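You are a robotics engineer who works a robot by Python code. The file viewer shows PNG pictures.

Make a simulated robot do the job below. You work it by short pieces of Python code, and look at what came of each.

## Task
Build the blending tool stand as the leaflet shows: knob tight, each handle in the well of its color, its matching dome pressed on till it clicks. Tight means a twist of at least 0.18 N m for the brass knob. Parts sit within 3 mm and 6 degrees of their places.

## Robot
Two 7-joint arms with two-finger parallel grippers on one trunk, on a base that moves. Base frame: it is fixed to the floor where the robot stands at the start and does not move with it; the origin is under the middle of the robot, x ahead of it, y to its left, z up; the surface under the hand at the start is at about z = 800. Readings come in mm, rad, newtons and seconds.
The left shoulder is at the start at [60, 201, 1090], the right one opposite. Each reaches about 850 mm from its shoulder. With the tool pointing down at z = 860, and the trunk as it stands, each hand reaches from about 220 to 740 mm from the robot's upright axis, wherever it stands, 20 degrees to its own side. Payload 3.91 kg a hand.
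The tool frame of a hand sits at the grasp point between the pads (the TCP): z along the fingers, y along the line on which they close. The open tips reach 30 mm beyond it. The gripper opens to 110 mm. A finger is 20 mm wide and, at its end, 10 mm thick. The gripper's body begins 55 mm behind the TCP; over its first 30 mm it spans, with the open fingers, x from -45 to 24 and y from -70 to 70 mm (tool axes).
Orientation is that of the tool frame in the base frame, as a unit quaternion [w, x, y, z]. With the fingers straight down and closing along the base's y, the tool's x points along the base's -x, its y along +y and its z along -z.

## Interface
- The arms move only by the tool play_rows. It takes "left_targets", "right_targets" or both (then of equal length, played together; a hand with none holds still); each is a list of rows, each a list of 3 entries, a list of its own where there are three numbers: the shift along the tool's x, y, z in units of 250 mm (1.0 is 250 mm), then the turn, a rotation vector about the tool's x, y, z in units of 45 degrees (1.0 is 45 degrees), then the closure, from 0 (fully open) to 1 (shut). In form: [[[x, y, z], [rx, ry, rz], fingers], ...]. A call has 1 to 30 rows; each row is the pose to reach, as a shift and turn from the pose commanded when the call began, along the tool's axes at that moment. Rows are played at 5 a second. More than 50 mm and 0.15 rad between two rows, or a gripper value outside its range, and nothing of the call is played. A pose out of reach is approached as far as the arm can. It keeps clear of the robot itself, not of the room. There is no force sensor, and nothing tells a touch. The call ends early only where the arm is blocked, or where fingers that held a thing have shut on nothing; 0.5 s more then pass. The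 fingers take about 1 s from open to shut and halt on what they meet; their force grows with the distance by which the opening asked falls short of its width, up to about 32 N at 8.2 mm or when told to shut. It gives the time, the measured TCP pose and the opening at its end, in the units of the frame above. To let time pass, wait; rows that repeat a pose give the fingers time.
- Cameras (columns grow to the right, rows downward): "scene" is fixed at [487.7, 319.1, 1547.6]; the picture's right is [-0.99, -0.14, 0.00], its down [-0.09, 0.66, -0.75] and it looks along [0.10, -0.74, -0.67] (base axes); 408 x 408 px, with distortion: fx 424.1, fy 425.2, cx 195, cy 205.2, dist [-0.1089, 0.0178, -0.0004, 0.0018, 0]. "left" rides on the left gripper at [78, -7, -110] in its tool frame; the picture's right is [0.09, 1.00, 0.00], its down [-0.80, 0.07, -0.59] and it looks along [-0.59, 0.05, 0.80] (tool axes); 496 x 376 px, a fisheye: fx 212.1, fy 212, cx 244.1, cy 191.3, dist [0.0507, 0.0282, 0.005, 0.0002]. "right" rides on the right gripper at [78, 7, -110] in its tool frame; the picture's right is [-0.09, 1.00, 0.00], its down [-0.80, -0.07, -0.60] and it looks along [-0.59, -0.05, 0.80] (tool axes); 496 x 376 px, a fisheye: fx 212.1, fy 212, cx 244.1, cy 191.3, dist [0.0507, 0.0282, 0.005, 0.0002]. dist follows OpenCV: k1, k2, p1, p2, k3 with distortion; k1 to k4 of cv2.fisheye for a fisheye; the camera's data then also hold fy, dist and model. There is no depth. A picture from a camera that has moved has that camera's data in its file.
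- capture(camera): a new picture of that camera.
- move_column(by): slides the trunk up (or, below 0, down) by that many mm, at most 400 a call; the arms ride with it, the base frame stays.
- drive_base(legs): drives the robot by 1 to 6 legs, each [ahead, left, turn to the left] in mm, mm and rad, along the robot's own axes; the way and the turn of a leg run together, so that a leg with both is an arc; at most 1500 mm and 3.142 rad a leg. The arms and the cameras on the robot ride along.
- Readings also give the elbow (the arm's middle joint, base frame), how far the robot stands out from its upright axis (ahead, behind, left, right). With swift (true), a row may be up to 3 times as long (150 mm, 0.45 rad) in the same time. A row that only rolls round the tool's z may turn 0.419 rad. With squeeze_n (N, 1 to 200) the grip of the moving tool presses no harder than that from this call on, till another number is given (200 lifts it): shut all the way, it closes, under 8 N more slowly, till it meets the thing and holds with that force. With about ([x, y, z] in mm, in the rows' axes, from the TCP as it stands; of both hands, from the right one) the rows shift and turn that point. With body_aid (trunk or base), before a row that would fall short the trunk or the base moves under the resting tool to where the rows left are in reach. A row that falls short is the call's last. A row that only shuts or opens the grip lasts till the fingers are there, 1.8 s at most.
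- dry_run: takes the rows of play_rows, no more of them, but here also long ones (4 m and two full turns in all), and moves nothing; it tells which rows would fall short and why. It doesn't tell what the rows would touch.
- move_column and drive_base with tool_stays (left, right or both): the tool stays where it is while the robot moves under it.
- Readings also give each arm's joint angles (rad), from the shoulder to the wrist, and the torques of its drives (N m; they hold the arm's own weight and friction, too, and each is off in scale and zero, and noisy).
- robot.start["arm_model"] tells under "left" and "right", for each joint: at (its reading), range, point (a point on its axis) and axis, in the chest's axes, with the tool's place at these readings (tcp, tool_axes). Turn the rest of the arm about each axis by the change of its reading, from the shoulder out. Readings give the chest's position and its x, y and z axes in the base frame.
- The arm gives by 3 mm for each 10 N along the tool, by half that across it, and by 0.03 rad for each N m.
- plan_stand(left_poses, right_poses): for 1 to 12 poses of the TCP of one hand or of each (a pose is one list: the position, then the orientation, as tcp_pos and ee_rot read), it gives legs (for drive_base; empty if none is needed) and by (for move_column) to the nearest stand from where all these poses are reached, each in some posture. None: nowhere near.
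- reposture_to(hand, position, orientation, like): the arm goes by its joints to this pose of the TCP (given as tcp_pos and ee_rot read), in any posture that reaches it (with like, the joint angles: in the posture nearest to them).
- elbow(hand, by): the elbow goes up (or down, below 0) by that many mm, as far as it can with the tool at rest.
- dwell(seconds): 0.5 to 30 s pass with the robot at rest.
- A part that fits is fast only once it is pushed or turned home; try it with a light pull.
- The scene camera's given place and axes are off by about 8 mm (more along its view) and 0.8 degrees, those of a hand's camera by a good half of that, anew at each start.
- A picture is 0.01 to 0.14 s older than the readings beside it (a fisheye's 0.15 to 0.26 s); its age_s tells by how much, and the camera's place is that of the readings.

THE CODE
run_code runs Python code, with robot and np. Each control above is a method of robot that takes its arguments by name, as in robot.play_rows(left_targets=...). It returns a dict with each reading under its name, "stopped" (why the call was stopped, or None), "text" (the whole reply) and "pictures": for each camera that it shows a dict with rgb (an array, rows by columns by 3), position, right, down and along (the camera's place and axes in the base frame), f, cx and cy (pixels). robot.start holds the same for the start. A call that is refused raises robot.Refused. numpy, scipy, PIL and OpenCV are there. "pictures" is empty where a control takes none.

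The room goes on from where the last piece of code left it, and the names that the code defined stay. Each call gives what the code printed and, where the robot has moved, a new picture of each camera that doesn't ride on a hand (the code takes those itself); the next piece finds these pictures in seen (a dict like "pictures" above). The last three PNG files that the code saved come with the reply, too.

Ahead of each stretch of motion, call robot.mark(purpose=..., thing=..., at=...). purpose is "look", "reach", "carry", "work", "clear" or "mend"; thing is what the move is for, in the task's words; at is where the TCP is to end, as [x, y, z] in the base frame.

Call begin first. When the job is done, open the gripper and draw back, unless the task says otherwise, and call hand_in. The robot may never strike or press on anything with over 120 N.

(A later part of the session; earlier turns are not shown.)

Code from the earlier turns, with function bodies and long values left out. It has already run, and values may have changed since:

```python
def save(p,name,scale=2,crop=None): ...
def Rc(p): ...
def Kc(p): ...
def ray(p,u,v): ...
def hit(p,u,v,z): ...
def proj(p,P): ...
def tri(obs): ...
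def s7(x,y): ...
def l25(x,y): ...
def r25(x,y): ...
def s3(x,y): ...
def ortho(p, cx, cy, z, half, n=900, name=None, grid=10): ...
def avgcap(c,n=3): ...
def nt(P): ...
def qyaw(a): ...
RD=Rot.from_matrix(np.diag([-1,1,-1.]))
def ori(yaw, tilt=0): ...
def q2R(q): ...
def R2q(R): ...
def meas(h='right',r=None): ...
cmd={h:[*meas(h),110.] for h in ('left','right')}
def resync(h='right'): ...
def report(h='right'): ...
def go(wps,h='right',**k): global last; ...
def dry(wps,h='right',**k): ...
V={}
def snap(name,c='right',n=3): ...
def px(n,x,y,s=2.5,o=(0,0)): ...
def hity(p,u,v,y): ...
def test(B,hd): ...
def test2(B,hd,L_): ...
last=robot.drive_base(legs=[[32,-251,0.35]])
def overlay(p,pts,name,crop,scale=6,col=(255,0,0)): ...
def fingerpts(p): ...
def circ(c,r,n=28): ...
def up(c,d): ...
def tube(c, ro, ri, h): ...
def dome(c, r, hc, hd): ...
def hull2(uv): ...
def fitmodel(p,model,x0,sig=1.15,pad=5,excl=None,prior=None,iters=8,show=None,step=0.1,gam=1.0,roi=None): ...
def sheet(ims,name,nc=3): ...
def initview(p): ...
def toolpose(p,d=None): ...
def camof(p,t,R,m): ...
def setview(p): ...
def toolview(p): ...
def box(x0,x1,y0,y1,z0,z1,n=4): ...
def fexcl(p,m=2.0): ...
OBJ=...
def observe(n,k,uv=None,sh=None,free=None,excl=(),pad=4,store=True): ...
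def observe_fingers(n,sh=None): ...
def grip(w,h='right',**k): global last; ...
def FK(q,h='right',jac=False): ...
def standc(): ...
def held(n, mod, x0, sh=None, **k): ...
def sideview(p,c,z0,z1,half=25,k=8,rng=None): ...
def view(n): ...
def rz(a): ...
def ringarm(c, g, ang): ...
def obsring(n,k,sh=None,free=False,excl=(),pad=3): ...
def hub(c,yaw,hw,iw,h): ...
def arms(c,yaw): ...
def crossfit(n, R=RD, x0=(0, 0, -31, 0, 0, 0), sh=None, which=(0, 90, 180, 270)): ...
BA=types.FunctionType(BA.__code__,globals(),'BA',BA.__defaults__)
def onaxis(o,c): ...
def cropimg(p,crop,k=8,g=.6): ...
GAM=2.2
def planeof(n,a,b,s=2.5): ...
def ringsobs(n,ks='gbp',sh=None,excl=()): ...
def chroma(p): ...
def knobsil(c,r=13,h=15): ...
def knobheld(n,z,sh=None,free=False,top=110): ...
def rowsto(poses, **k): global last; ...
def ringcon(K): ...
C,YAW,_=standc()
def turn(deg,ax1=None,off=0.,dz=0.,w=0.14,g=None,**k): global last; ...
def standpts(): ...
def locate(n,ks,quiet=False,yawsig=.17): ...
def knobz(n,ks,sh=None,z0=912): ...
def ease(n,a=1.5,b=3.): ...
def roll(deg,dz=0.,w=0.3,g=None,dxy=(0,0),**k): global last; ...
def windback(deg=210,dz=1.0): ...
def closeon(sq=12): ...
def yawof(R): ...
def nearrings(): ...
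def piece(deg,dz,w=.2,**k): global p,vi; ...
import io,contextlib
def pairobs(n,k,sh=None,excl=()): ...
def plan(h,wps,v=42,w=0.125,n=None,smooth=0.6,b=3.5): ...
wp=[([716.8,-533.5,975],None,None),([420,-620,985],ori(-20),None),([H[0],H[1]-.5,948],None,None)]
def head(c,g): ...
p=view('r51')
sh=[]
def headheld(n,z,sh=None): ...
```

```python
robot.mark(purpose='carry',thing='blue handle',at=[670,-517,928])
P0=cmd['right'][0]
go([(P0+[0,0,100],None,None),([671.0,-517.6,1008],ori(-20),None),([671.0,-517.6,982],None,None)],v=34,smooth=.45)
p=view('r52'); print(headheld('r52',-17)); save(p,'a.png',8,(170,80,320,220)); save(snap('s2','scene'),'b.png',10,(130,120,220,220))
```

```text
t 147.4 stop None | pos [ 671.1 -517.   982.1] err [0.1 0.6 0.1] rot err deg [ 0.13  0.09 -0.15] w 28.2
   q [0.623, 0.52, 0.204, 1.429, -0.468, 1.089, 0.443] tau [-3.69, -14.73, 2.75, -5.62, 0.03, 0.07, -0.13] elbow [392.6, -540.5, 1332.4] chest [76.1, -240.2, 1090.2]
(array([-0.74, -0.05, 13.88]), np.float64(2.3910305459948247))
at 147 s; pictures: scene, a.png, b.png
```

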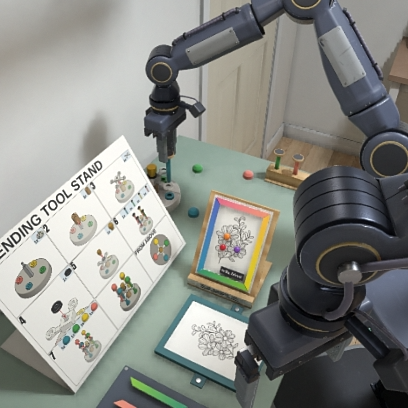

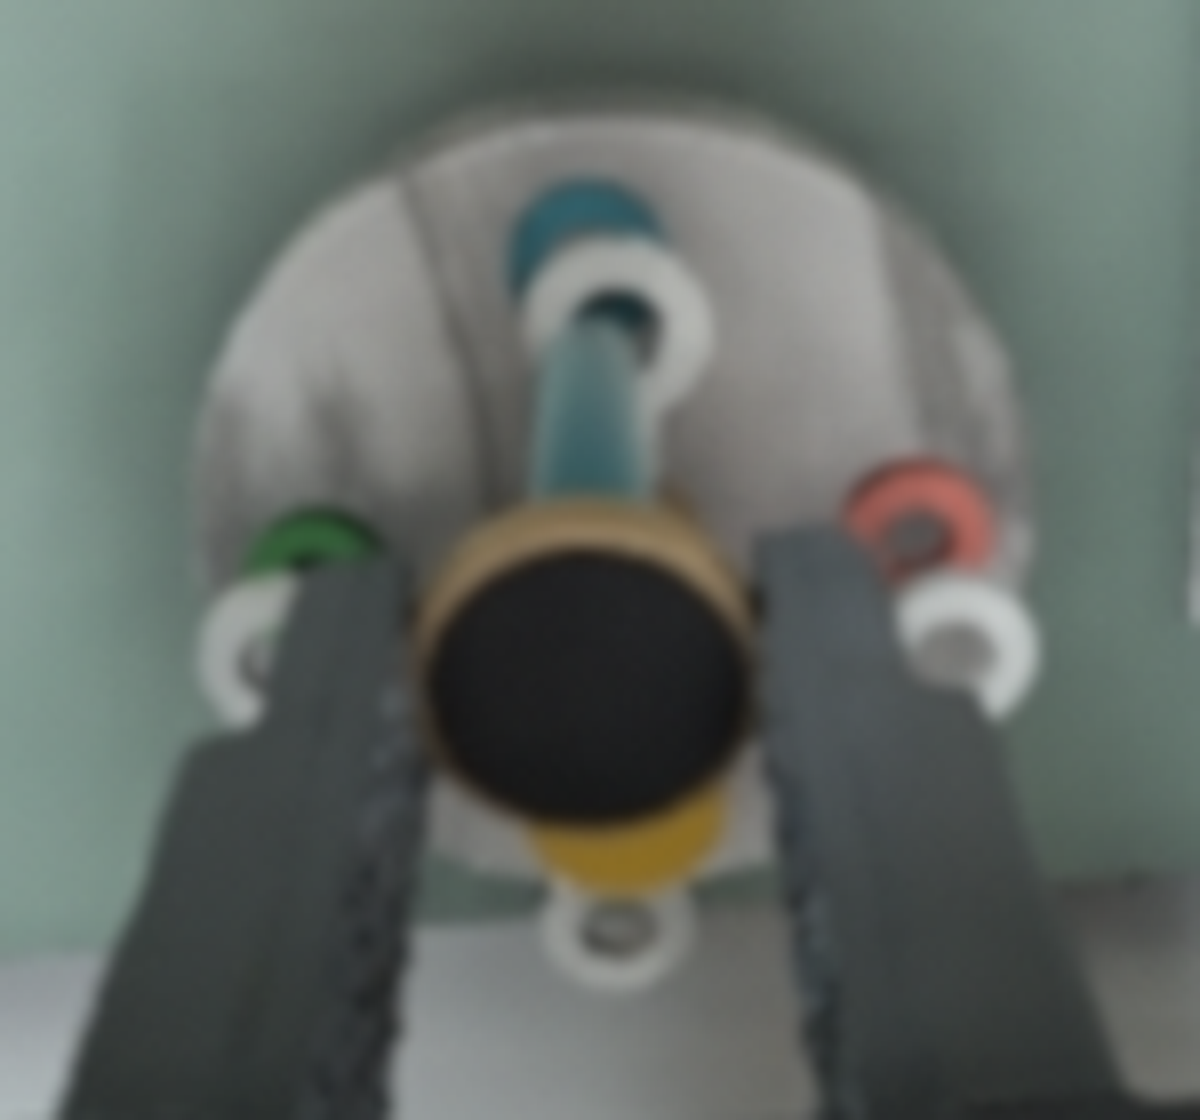

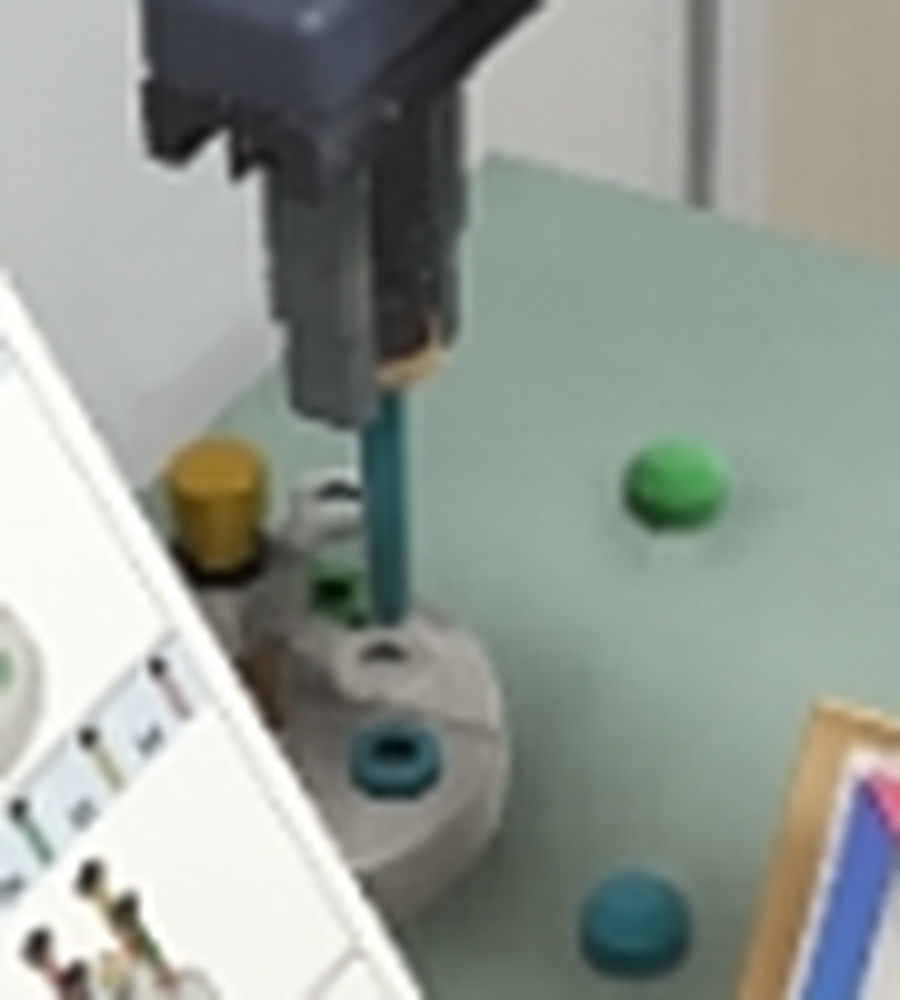

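```python
overlay(p,proj(p,standpts()),'a.png',(170,80,320,220),8)
overlay(V['r49'],proj(V['r49'],standpts()),'b.png',(160,40,330,220),7)
sheet([cropimg(V['s2'],(140,155,190,215),14,1),cropimg(V['s1'],(140,155,190,215),14,1)],'c.png')
```

```text
at 147 s; pictures: a.png, b.png, c.png
```

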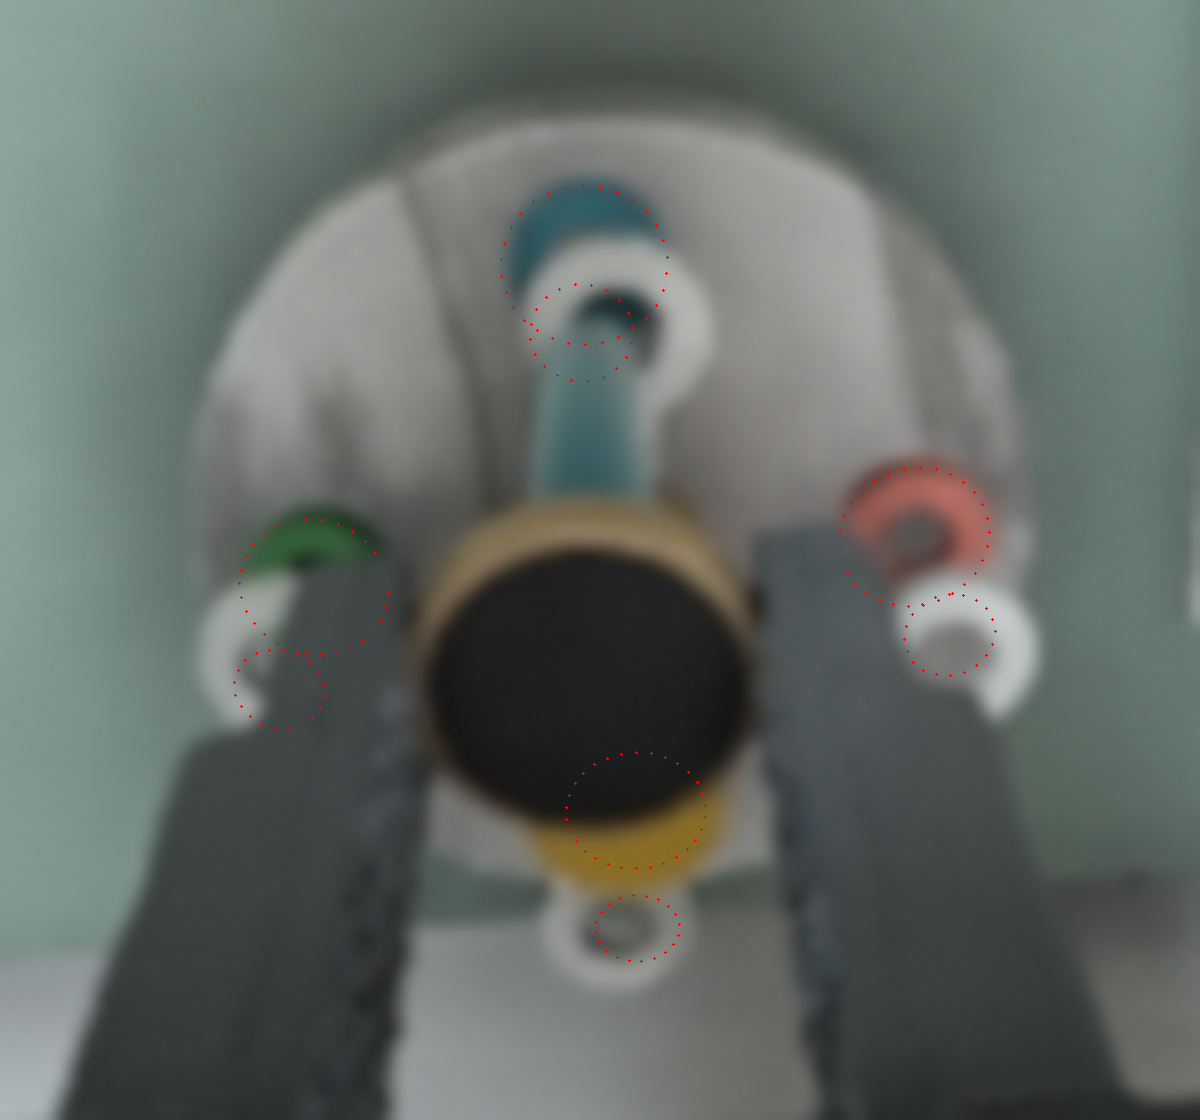

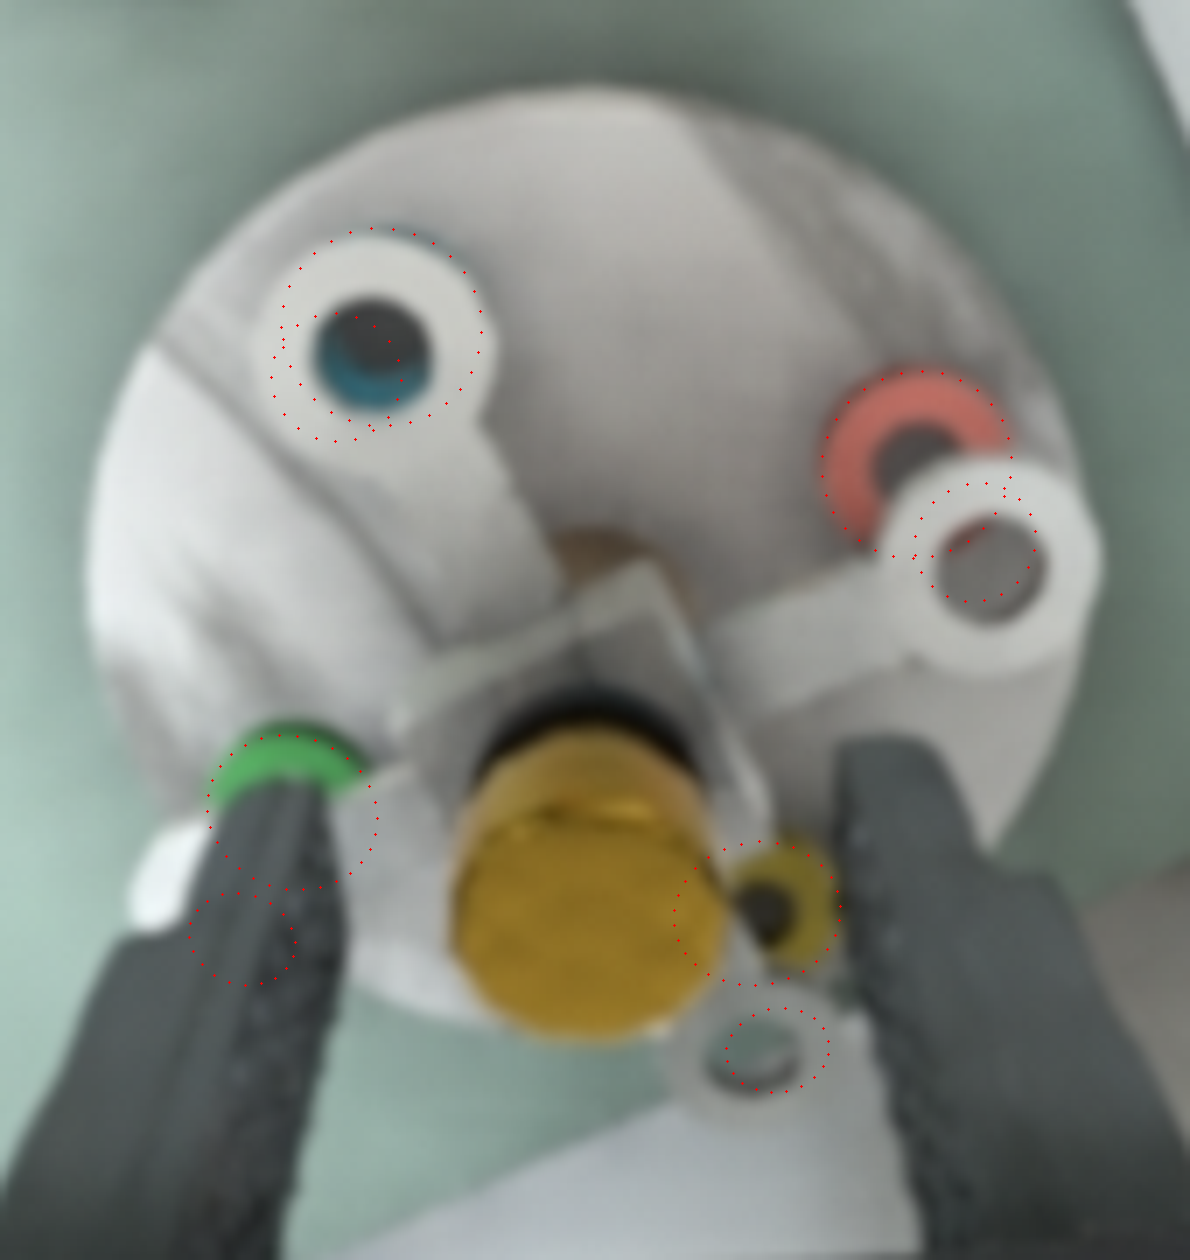

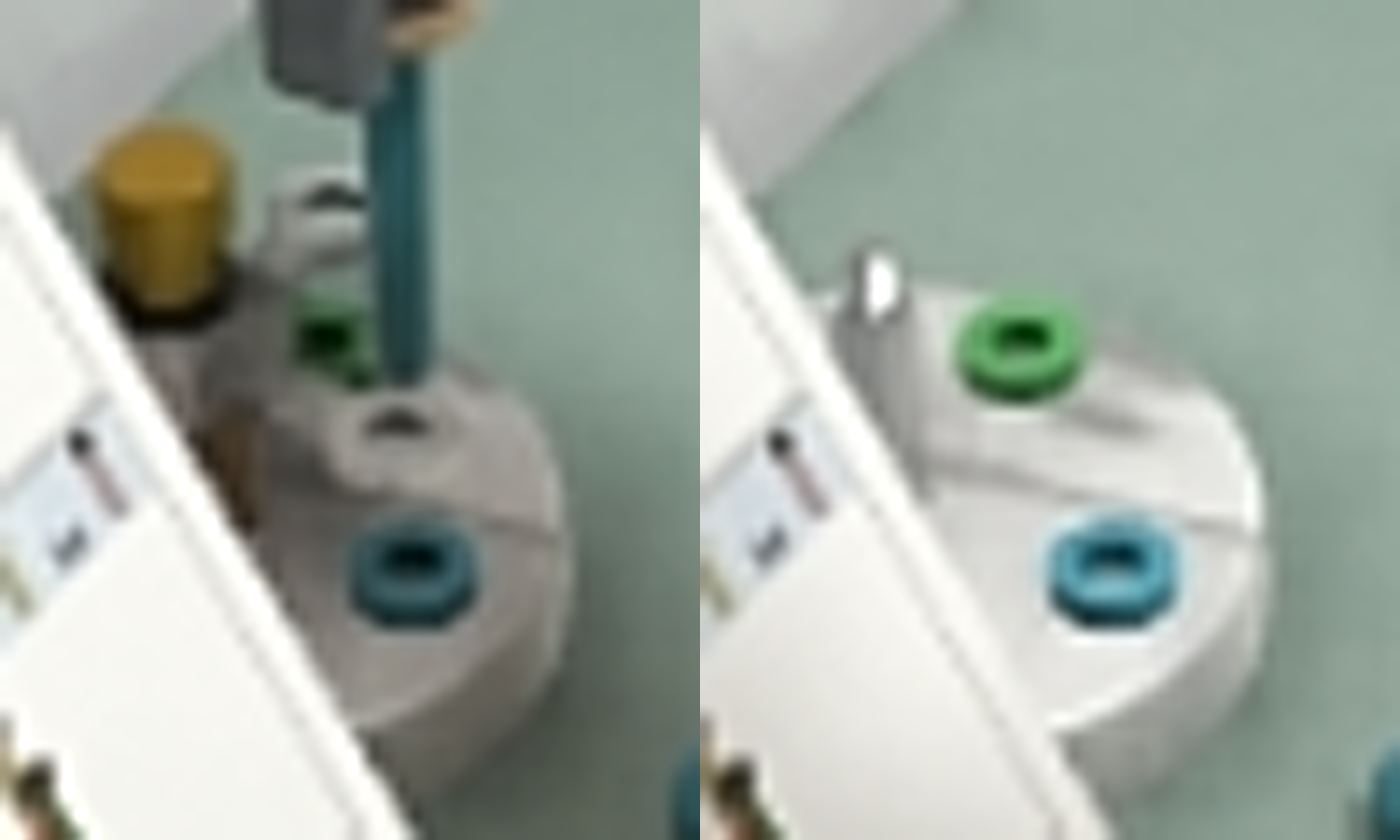

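```python
ANG=dict(y=0,p=90,b=180,g=270)
def ringfit(n,k,excl=(),starts=(0,-2.5,-5),sh=None):
    p=V[n]; best=None
    for a in starts:
        c=np.r_[C[:2],867.6]+rz(YAW+ANG[k]+a).apply([50,0,0]); s_=[]
        x,e=fitmodel(p,lambda x:ringarm([x[0],x[1],c[2]],[12.6,6.75,5],np.degrees(np.arctan2(C[1]-x[1],C[0]-x[0]))),c[:2],sig=1,gam=GAM,excl=fexcl(p,1)+list(excl),pad=2,roi=lambda x:circ([x[0],x[1],c[2]],12.6),show=s_,iters=10)
        if best is None or e<best[1]: best=(x,e,s_[0])
    if sh is not None: sh.append(best[2])
    return np.r_[best[0],867.6],best[1]
C,YAW,_=standc(); sh=[]
for n in ['r40','r43','r44','r45','r46','r47','r48','r49']:
    with contextlib.redirect_stdout(io.StringIO()): xd=observe(n,'gdome',store=False)
    b,eb=ringfit(n,'b',sh=sh);q,ep=ringfit(n,'p',sh=sh); d=q-b
    a=np.degrees(np.arctan2(d[1],d[0]))-45-YAW; g0=OBJ['gdome'][0]-C; g1=xd-C[:2]
    lag=np.degrees(np.arctan2(g1[1],g1[0])-np.arctan2(g0[1],g0[0]))
    cen=(b+q)/2+rz(-90).apply(d)/2
    print(n,'hand yaw %.0f cross turn %.2f  view lag %.2f'%(yawof(V[n]['cmd'][1]),a,lag),'centre',cen-C,'%.1f %.1f'%(eb,ep))
sheet(sh,'a.png',4)
```

```text
r40 hand yaw -65 cross turn -1.25  view lag -1.00 centre [-0.07 -0.27 34.18] 6.3 3.1
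r43 hand yaw -65 cross turn -2.30  view lag -1.14 centre [-1.19 -0.39 34.18] 7.8 3.9
r44 hand yaw -70 cross turn -1.89  view lag -0.29 centre [-1.5  -0.97 34.18] 6.5 3.9
r45 hand yaw -19 cross turn -2.73  view lag -0.28 centre [ 0.    0.26 34.18] 3.6 5.8
r46 hand yaw -28 cross turn -3.74  view lag -0.75 centre [-0.47 -0.1  34.18] 3.2 5.2
r47 hand yaw -37 cross turn -4.15  view lag -0.62 centre [-0.34 -0.66 34.18] 3.9 5.3
r48 hand yaw -46 cross turn -5.43  view lag -0.93 centre [-0.15  0.06 34.18] 3.5 5.0
r49 hand yaw -46 cross turn -4.50  view lag 0.09 centre [-0.02 -0.04 34.18] 4.0 5.4
at 147 s; pictures: a.png
```

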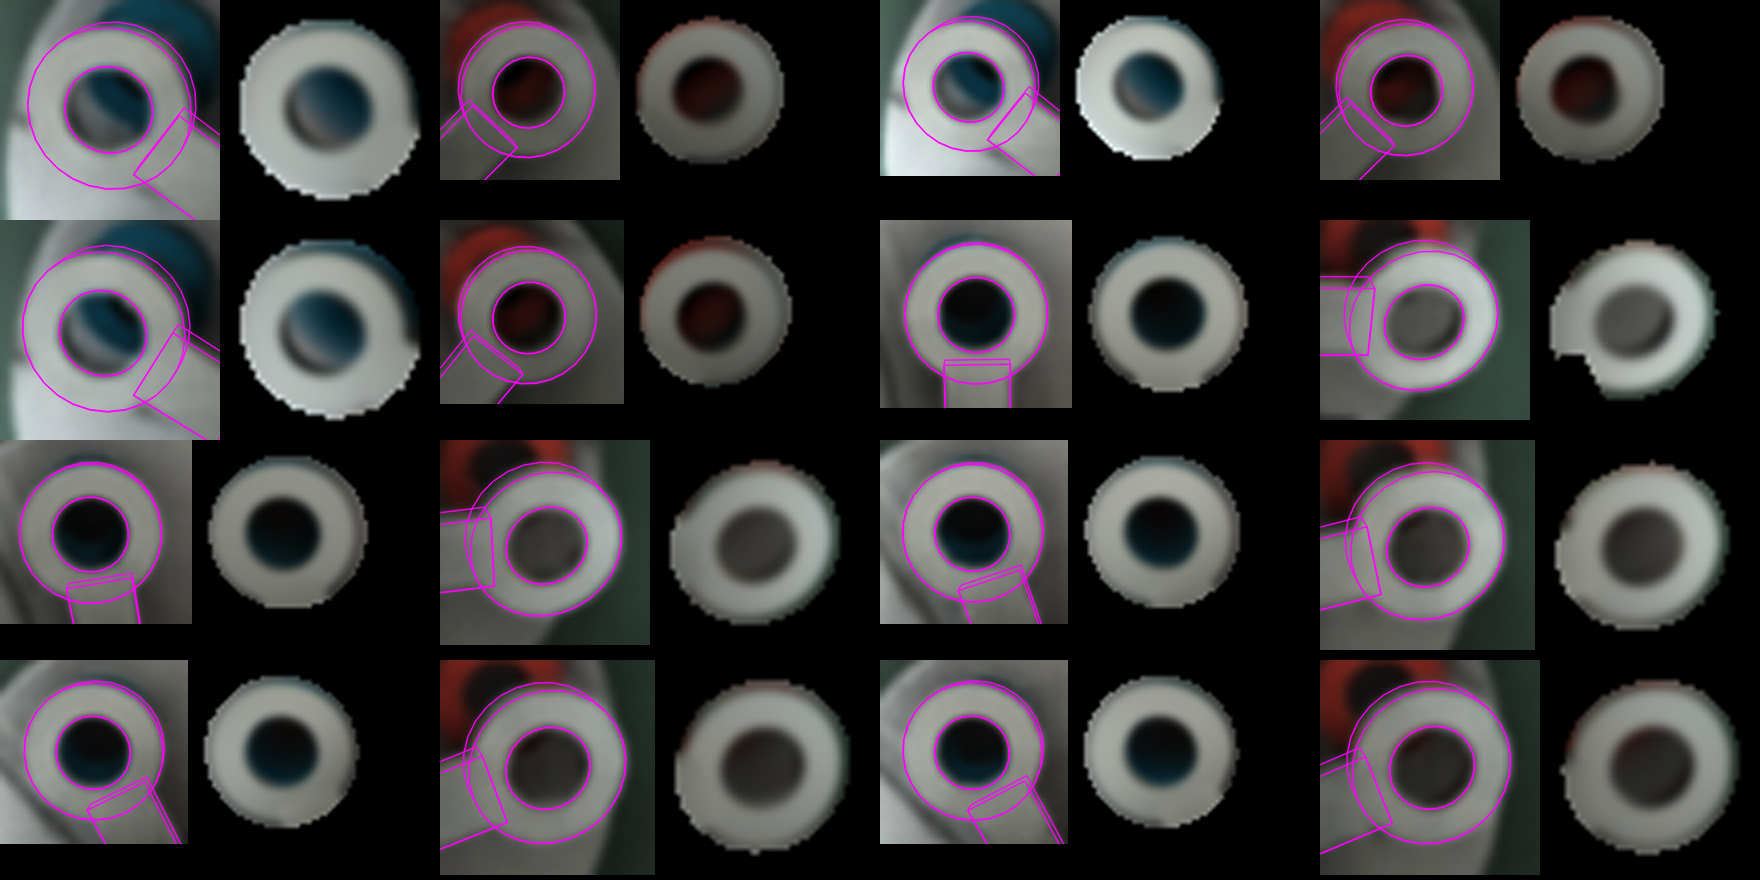

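```python
HD=lambda p:[hull2(proj(p,(toolpose(p)[0]+(toolpose(p)[1]*RD.inv()).apply(P))))[1] for P in (np.r_[circ([0,0,-17],17),circ([0,0,-25],17)],np.r_[circ([0,0,-25],7),circ([0,0,-106],7)])]
sh=[]
def wellfit(n,k,rings,sh=None,excl=()):
    p=V[n]; cw=OBJ[k+'well'][0]; cr=rings
    x,e=fitmodel(p,lambda x:tube([x[0],x[1],cw[2]],12.5,6.75,8)[:3],cw[:2],sig=1,gam=GAM,show=sh,pad=3,prior=[5,5],excl=fexcl(p,1)+list(excl)+[hull2(proj(p,np.r_[circ(cr,14.2),circ(up(cr,-5),14.2)]))[1]])
    p['obs'][k+'well']=proj(p,[x[0],x[1],cw[2]]); return np.r_[x,cw[2]]
rb,e=ringfit('r52','b',HD(p),(-4.5,),sh); rp,e=ringfit('r52','p',HD(p),(-4.5,),sh); ry,e=ringfit('r52','y',HD(p)+[hull2(proj(p,circ(np.r_[C[:2],909],15)))[1]],(-4.5,),sh)
for k,r_ in zip('bpy',(rb,rp,ry)): print(k,r_,r_-np.r_[C[:2],867.6]-rz(YAW+ANG[k]-4.55).apply([50,0,0]))
for k,r_ in zip('bp',(rb,rp)): print(k,wellfit('r52',k,r_,sh,HD(p))-OBJ[k+'well'][0])
p['obs']={}
t,R=toolpose(p); Rh=R*RD.inv()
overlay(p,proj(p,np.vstack([t+Rh.apply(circ([-.5,0,z],r,40)) for z,r in ((-104,4.5),(-102,5.5),(-75,5.5),(-50,5.5))]+[circ(rb,6.75,40)])),'b.png',(225,100,265,150),20)
sheet(sh,'a.png',3); print(t,t+Rh.apply([-.5,0,-104]))
```

```text
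b [ 671.84 -512.56  867.6 ] [0.4  0.19 0.  ]
p [ 735.81 -486.95  867.6 ] [-1.67  0.55  0.  ]
y [ 762.64 -553.43  867.6 ] [-0.09  0.12  0.  ]
b [0.83 0.59 0.  ]
p [1.26 0.06 0.  ]
[ 671.25 -516.64  981.97] [ 670.75 -516.03  877.97]
at 147 s; pictures: b.png, a.png
```

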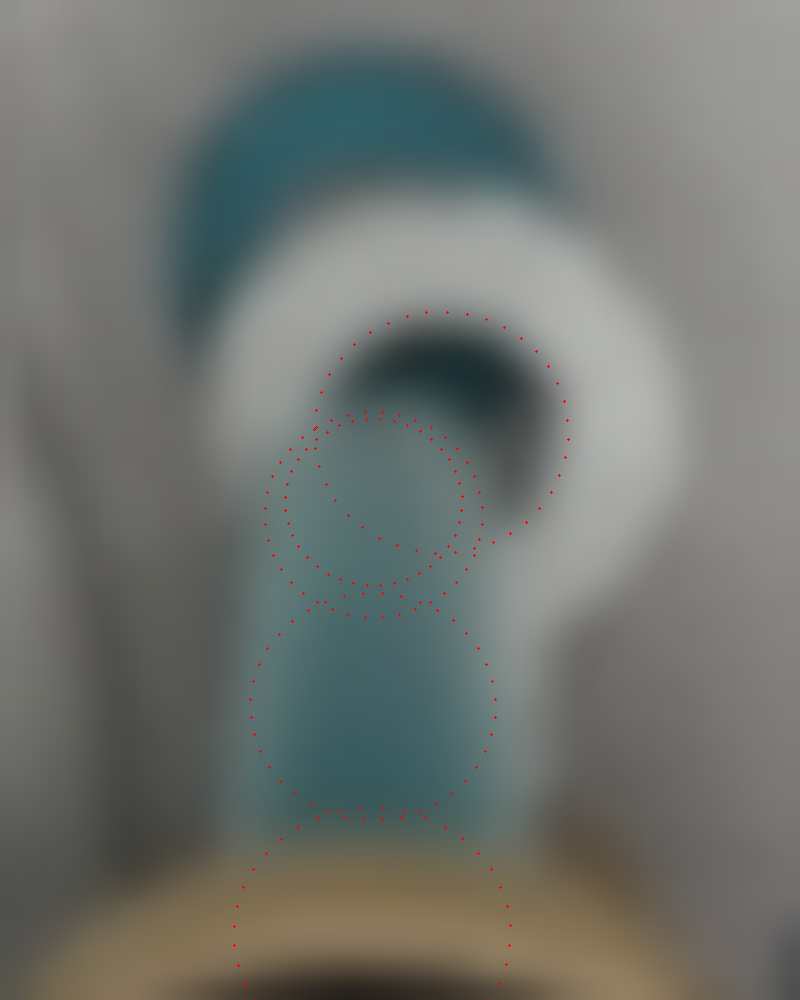

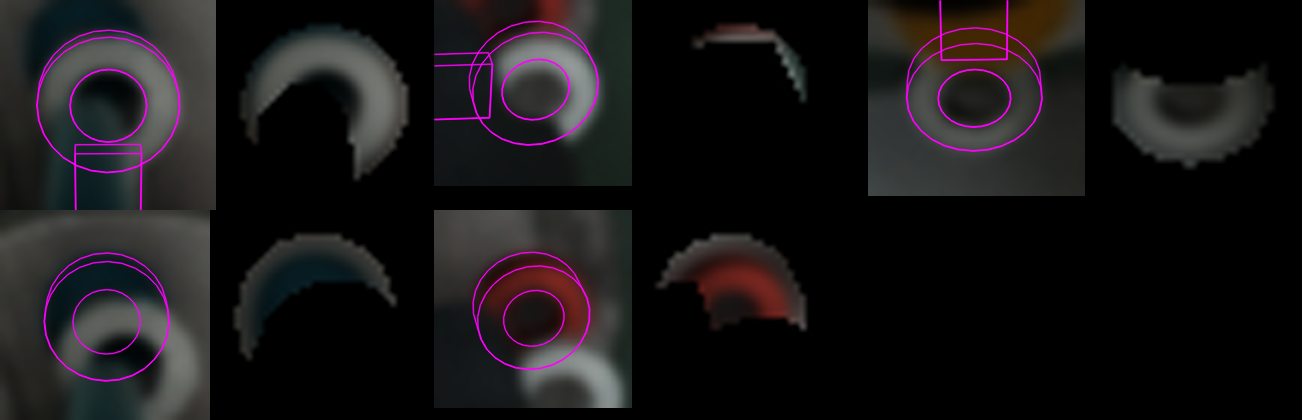

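```python
P=cmd['right'][0]+[1.05,3.3,0]
go([(P+[0,0,-3],None,None),(P+[0,0,-17],None,None)],v=5,smooth=.2)
p=view('r53'); print(headheld('r53',-17))
sheet([cropimg(V[n],(205,90,285,190),8,1) for n in ('r52','r53')],'a.png')
```

```text
t 149.1 stop None | pos [ 672.2 -513.1  965.8] err [0.15 1.2  0.8 ] rot err deg [ 0.13  0.09 -0.15] w 28.2
   q [0.62, 0.545, 0.194, 1.442, -0.476, 1.051, 0.457] tau [-3.48, -14.02, 2.97, -5.58, 0.07, 0.16, -0.14] elbow [400.9, -543.2, 1330.1] chest [76.1, -240.2, 1090.2]
(array([-0.78, -0.03, 13.85]), np.float64(1.8599900312963868))
at 149 s; pictures: scene, a.png
```

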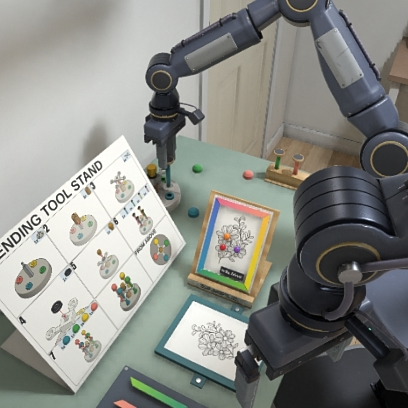

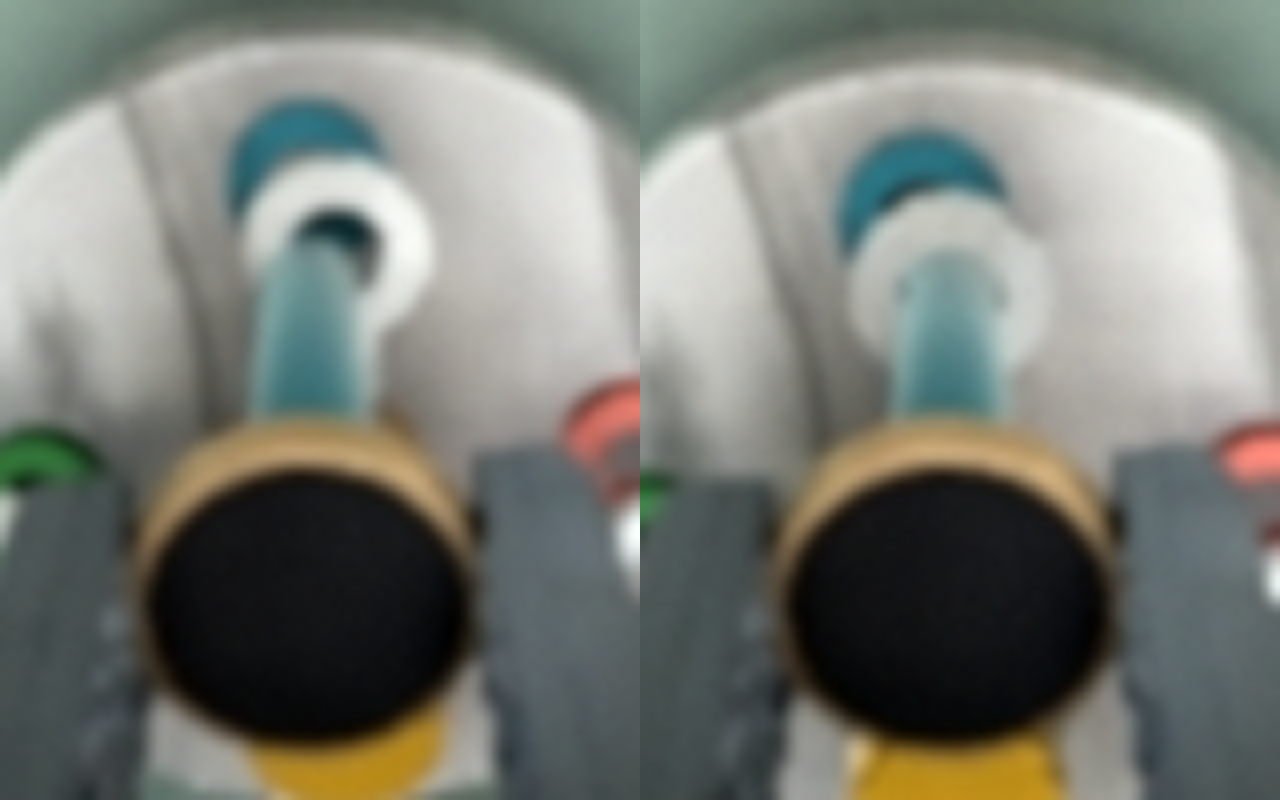

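```python
PB=cmd['right'][0].copy(); PB[2]=941; tg=np.array([-.375,-.927,0])
go([(PB,None,None)],v=12,squeeze_n=32)
robot.mark(purpose='mend',thing='white cross, turned out of line by the knob',at=list(PB+5*tg))
go([(PB+5*tg,None,None)],v=2)
p=view('r54'); print(headheld('r54',-17))
def crossturn(n,sh=None):
    p=V[n]; rb,e=ringfit(n,'b',HD(p),(0,-2,-4.5),sh); w=wellfit(n,'b',rb,sh,HD(p)); p['obs']={}
    ry,e2=ringfit(n,'y',HD(p)+[hull2(proj(p,circ(np.r_[C[:2],909],15)))[1]],(0,-2,-4.5),sh) if False else (None,0)
    print('ring',rb,'well',w,'well moved',w-OBJ['bwell'][0],'ring-well (n,t)',nt(rb-w)[:2])
sh=[];crossturn('r54',sh);sheet(sh,'b.png')
overlay(p,proj(p,standpts()),'a.png',(160,85,330,225),7)
```

```text
t 150.5 stop None | pos [ 671.3 -512.3  941.9] err [-0.75  2.    0.9 ] rot err deg [ 0.25  0.07 -0.15] w 28.4
   q [0.625, 0.585, 0.18, 1.457, -0.487, 0.995, 0.464] tau [-4.34, -14.35, 2.63, -5.48, -0.01, 0.12, -0.05] elbow [413.0, -546.8, 1318.6] chest [76.1, -240.2, 1090.2]
t 151.8 stop None | pos [ 671.1 -515.1  941.1] err [0.93 3.84 0.1 ] rot err deg [ 0.68 -0.12 -0.04] w 28.4
   q [0.637, 0.578, 0.185, 1.464, -0.478, 0.986, 0.45] tau [-1.33, -15.22, 0.79, -5.54, -0.72, 0.76, -0.13] elbow [408.1, -548.3, 1317.1] chest [76.4, -239.9, 1090.2]
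(array([-1.14,  0.04, 13.69]), np.float64(1.7888602836656495))
ring [ 672.07 -513.17  867.6 ] well [ 669.68 -516.25  833.4 ] well moved [-0.41  0.23  0.  ] ring-well (n,t) [1.2  3.72]
at 152 s; pictures: scene, b.png, a.png
```

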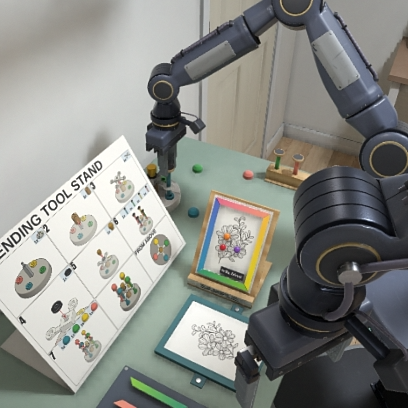

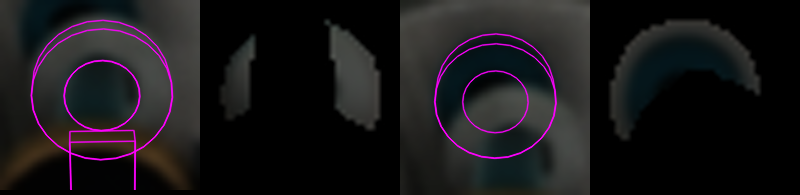

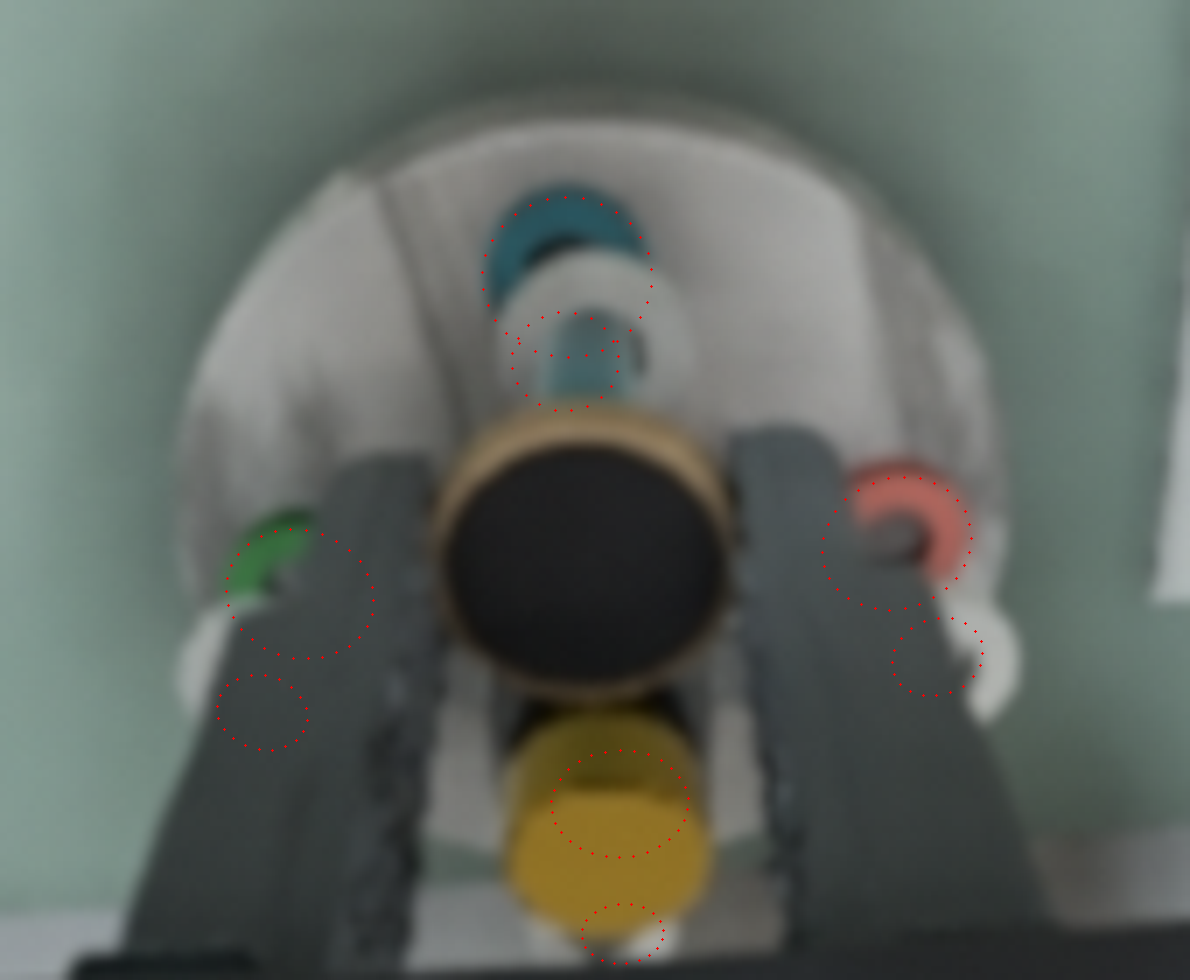

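```python
def force(tau0,lever=73,r=None):
    r=r or last; J=FK(r['right_joint angles'],jac=True); d=np.array(r['right_joint torques'])-tau0
    rr=np.array([0,0,-lever/1000]); Jp=J[:3]+np.cross(J[3:].T,rr).T; w=1/np.array([.5,.7,.3,.4,.08,.1,.1])
    return np.linalg.lstsq(Jp.T*w[:,None],d*w,rcond=None)[0]
tau0=np.array([-3.9,-14.5,2.75,-5.4,0,.08,-.09]); print('force on the world',nt(force(tau0)))
go([(PB+9*tg,None,None)],v=1.5)
print('force',nt(force(tau0)))
p=view('r55'); print(headheld('r55',-17))
HD=lambda p,zt=-74:[hull2(proj(p,(toolpose(p)[0]+(toolpose(p)[1]*RD.inv()).apply(P))))[1] for P in (np.r_[circ([-.5,0,-17],16.5),circ([-.5,0,-25],16.5)],np.r_[circ([0,0,-25],7),circ([0,1,zt],7.5)])]
sh=[];crossturn('r54',sh);crossturn('r55',sh);sheet(sh,'b.png',4)
overlay(p,proj(p,standpts()),'a.png',(160,85,330,225),7)
```

```text
force on the world [-0.77 -4.08  0.63]
t 153.1 stop None | pos [ 669.8 -517.3  943.6] err [1.12 5.34 2.6 ] rot err deg [ 0.68 -0.12 -0.04] w 28.4
   q [0.642, 0.574, 0.183, 1.466, -0.476, 0.988, 0.443] tau [-1.32, -15.45, -0.17, -5.35, -1.17, 0.71, -0.04] elbow [405.6, -549.3, 1320.1] chest [76.3, -239.7, 1090.2]
force [ 0.07 -5.6  -0.31]
(array([-1.18,  0.08, 13.72]), np.float64(1.6967347759500744))
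ring [ 671.67 -513.39  867.6 ] well [ 669.66 -516.23  833.4 ] well moved [-0.43  0.25  0.  ] ring-well (n,t) [0.92 3.36]
ring [ 670.   -515.94  867.6 ] well [ 669.32 -517.53  833.4 ] well moved [-0.76 -1.05  0.  ] ring-well (n,t) [0.1  1.72]
at 153 s; pictures: scene, b.png, a.png
```

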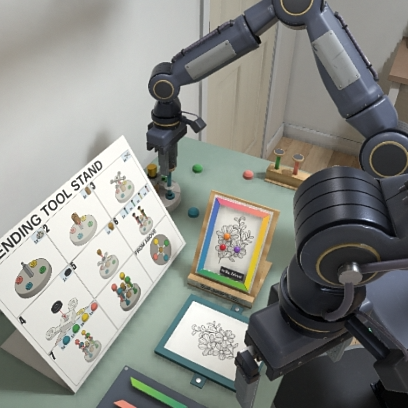

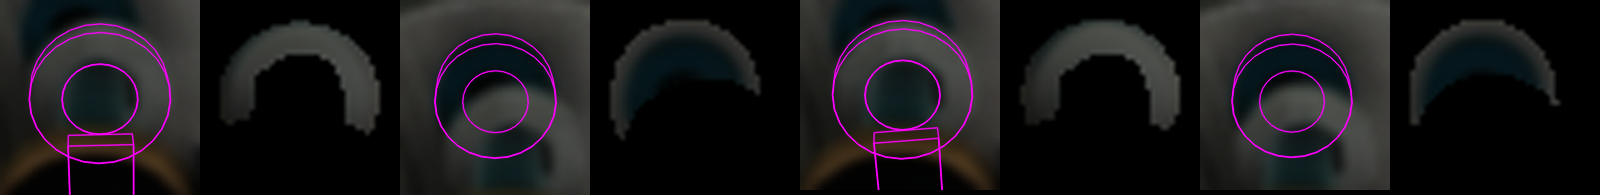

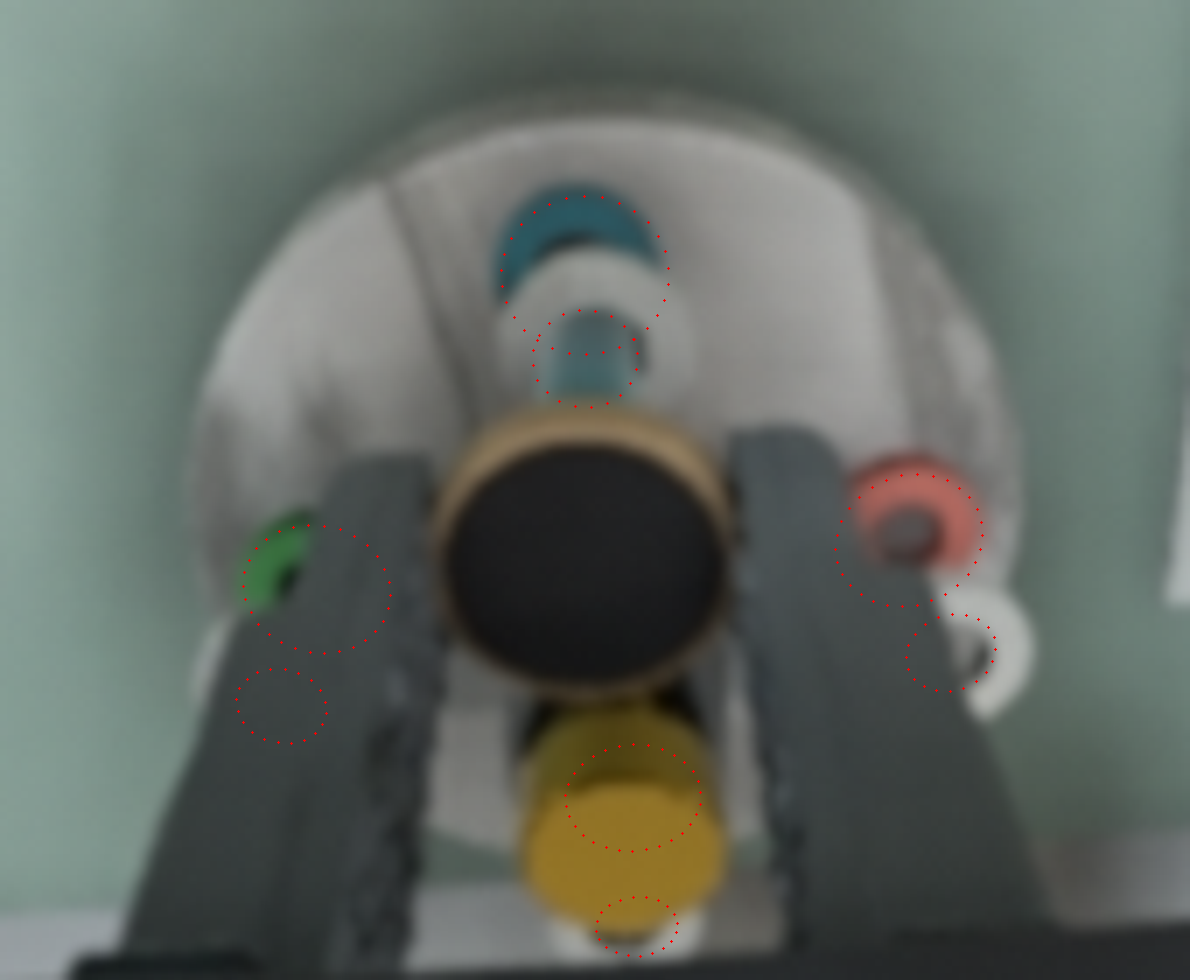

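```python
go([(PB+9.9*tg,None,None)],n=3)
print('force',nt(force(tau0)))
p=view('r56'); sh=[];crossturn('r56',sh);sheet(sh,'b.png',4)
overlay(p,proj(p,standpts()),'a.png',(160,85,330,225),7)
```

```text
t 153.8 stop None | pos [ 669.7 -518.1  943.1] err [1.36 5.38 2.1 ] rot err deg [ 0.68 -0.12 -0.04] w 28.4
   q [0.644, 0.574, 0.183, 1.466, -0.476, 0.986, 0.44] tau [-1.17, -15.14, -0.32, -5.08, -1.23, 0.7, -0.05] elbow [408.2, -548.9, 1319.8] chest [76.2, -239.7, 1090.2]
force [ 0.17 -5.77 -1.23]
ring [ 669.47 -516.66  867.6 ] well [ 668.69 -517.74  833.4 ] well moved [-1.4  -1.26  0.  ] ring-well (n,t) [0.36 1.28]
at 154 s; pictures: scene, b.png, a.png
```

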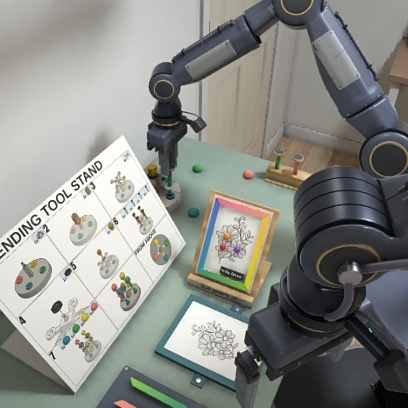

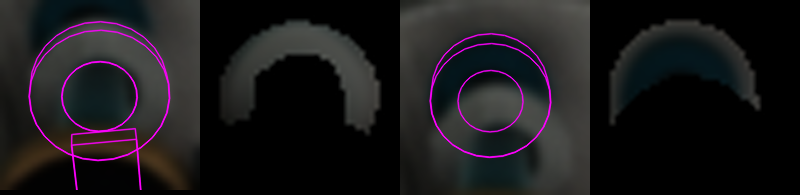

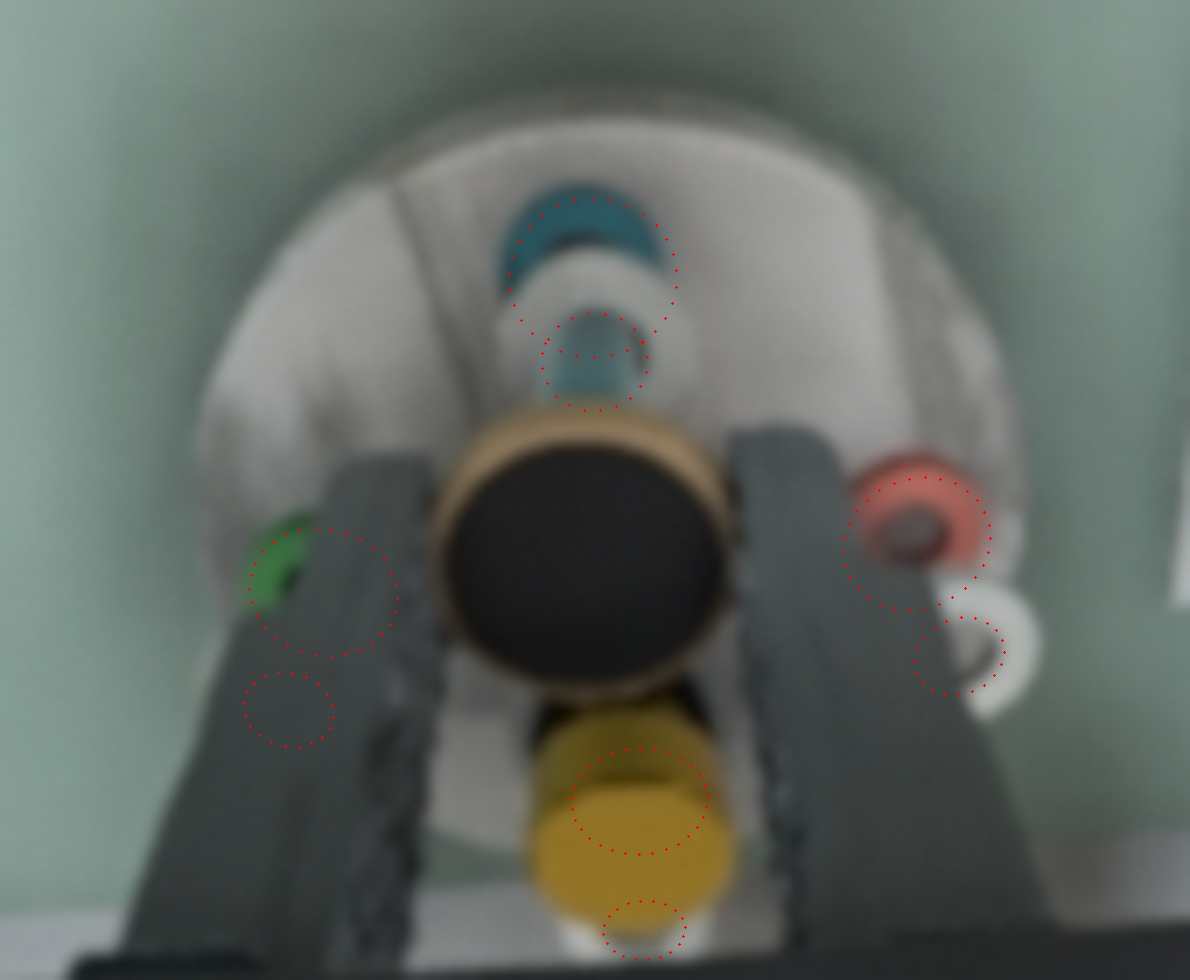

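```python
go([(PB+10.9*tg,None,None)],n=3)
print('force',nt(force(tau0)))
p=view('r57'); crossturn('r57')
go([(PB+4.0*tg,None,None)],v=4)
print('force',nt(force(tau0)))
p=view('r58'); sh=[];crossturn('r58',sh);sheet(sh,'b.png',4);print(headheld('r58',-17))
overlay(p,proj(p,standpts()),'a.png',(160,85,330,225),7)
```

```text
t 154.5 stop None | pos [ 668.2 -518.9  943. ] err [0.24 5.5  2.  ] rot err deg [ 0.7  -0.01 -0.04] w 28.4
   q [0.646, 0.574, 0.183, 1.464, -0.475, 0.988, 0.436] tau [-1.0, -14.86, -0.14, -5.46, -1.3, 0.58, -0.04] elbow [405.3, -549.1, 1318.0] chest [76.2, -239.7, 1090.2]
force [ 0.7  -5.77 -1.27]
ring [ 669.15 -517.63  867.6 ] well [ 669.21 -518.07  833.4 ] well moved [-0.88 -1.59  0.  ] ring-well (n,t) [-0.2   0.39]
t 155.6 stop None | pos [ 669.8 -517.5  941.8] err [-0.75  0.51  0.8 ] rot err deg [-0.23  0.04 -0.04] w 28.4
   q [0.627, 0.579, 0.173, 1.461, -0.49, 0.995, 0.459] tau [-4.21, -14.51, 2.53, -5.49, -0.02, 0.07, -0.06] elbow [408.8, -544.4, 1320.0] chest [76.2, -240.3, 1090.2]
force [ 0.09 -0.09  0.01]
ring [ 667.16 -517.52  867.6 ] well [ 668.64 -518.39  833.4 ] well moved [-1.45 -1.91  0.  ] ring-well (n,t) [-1.69  0.32]
(array([-1.13, -0.03, 13.67]), np.float64(1.8951984009410727))
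at 156 s; pictures: scene, b.png, a.png
```

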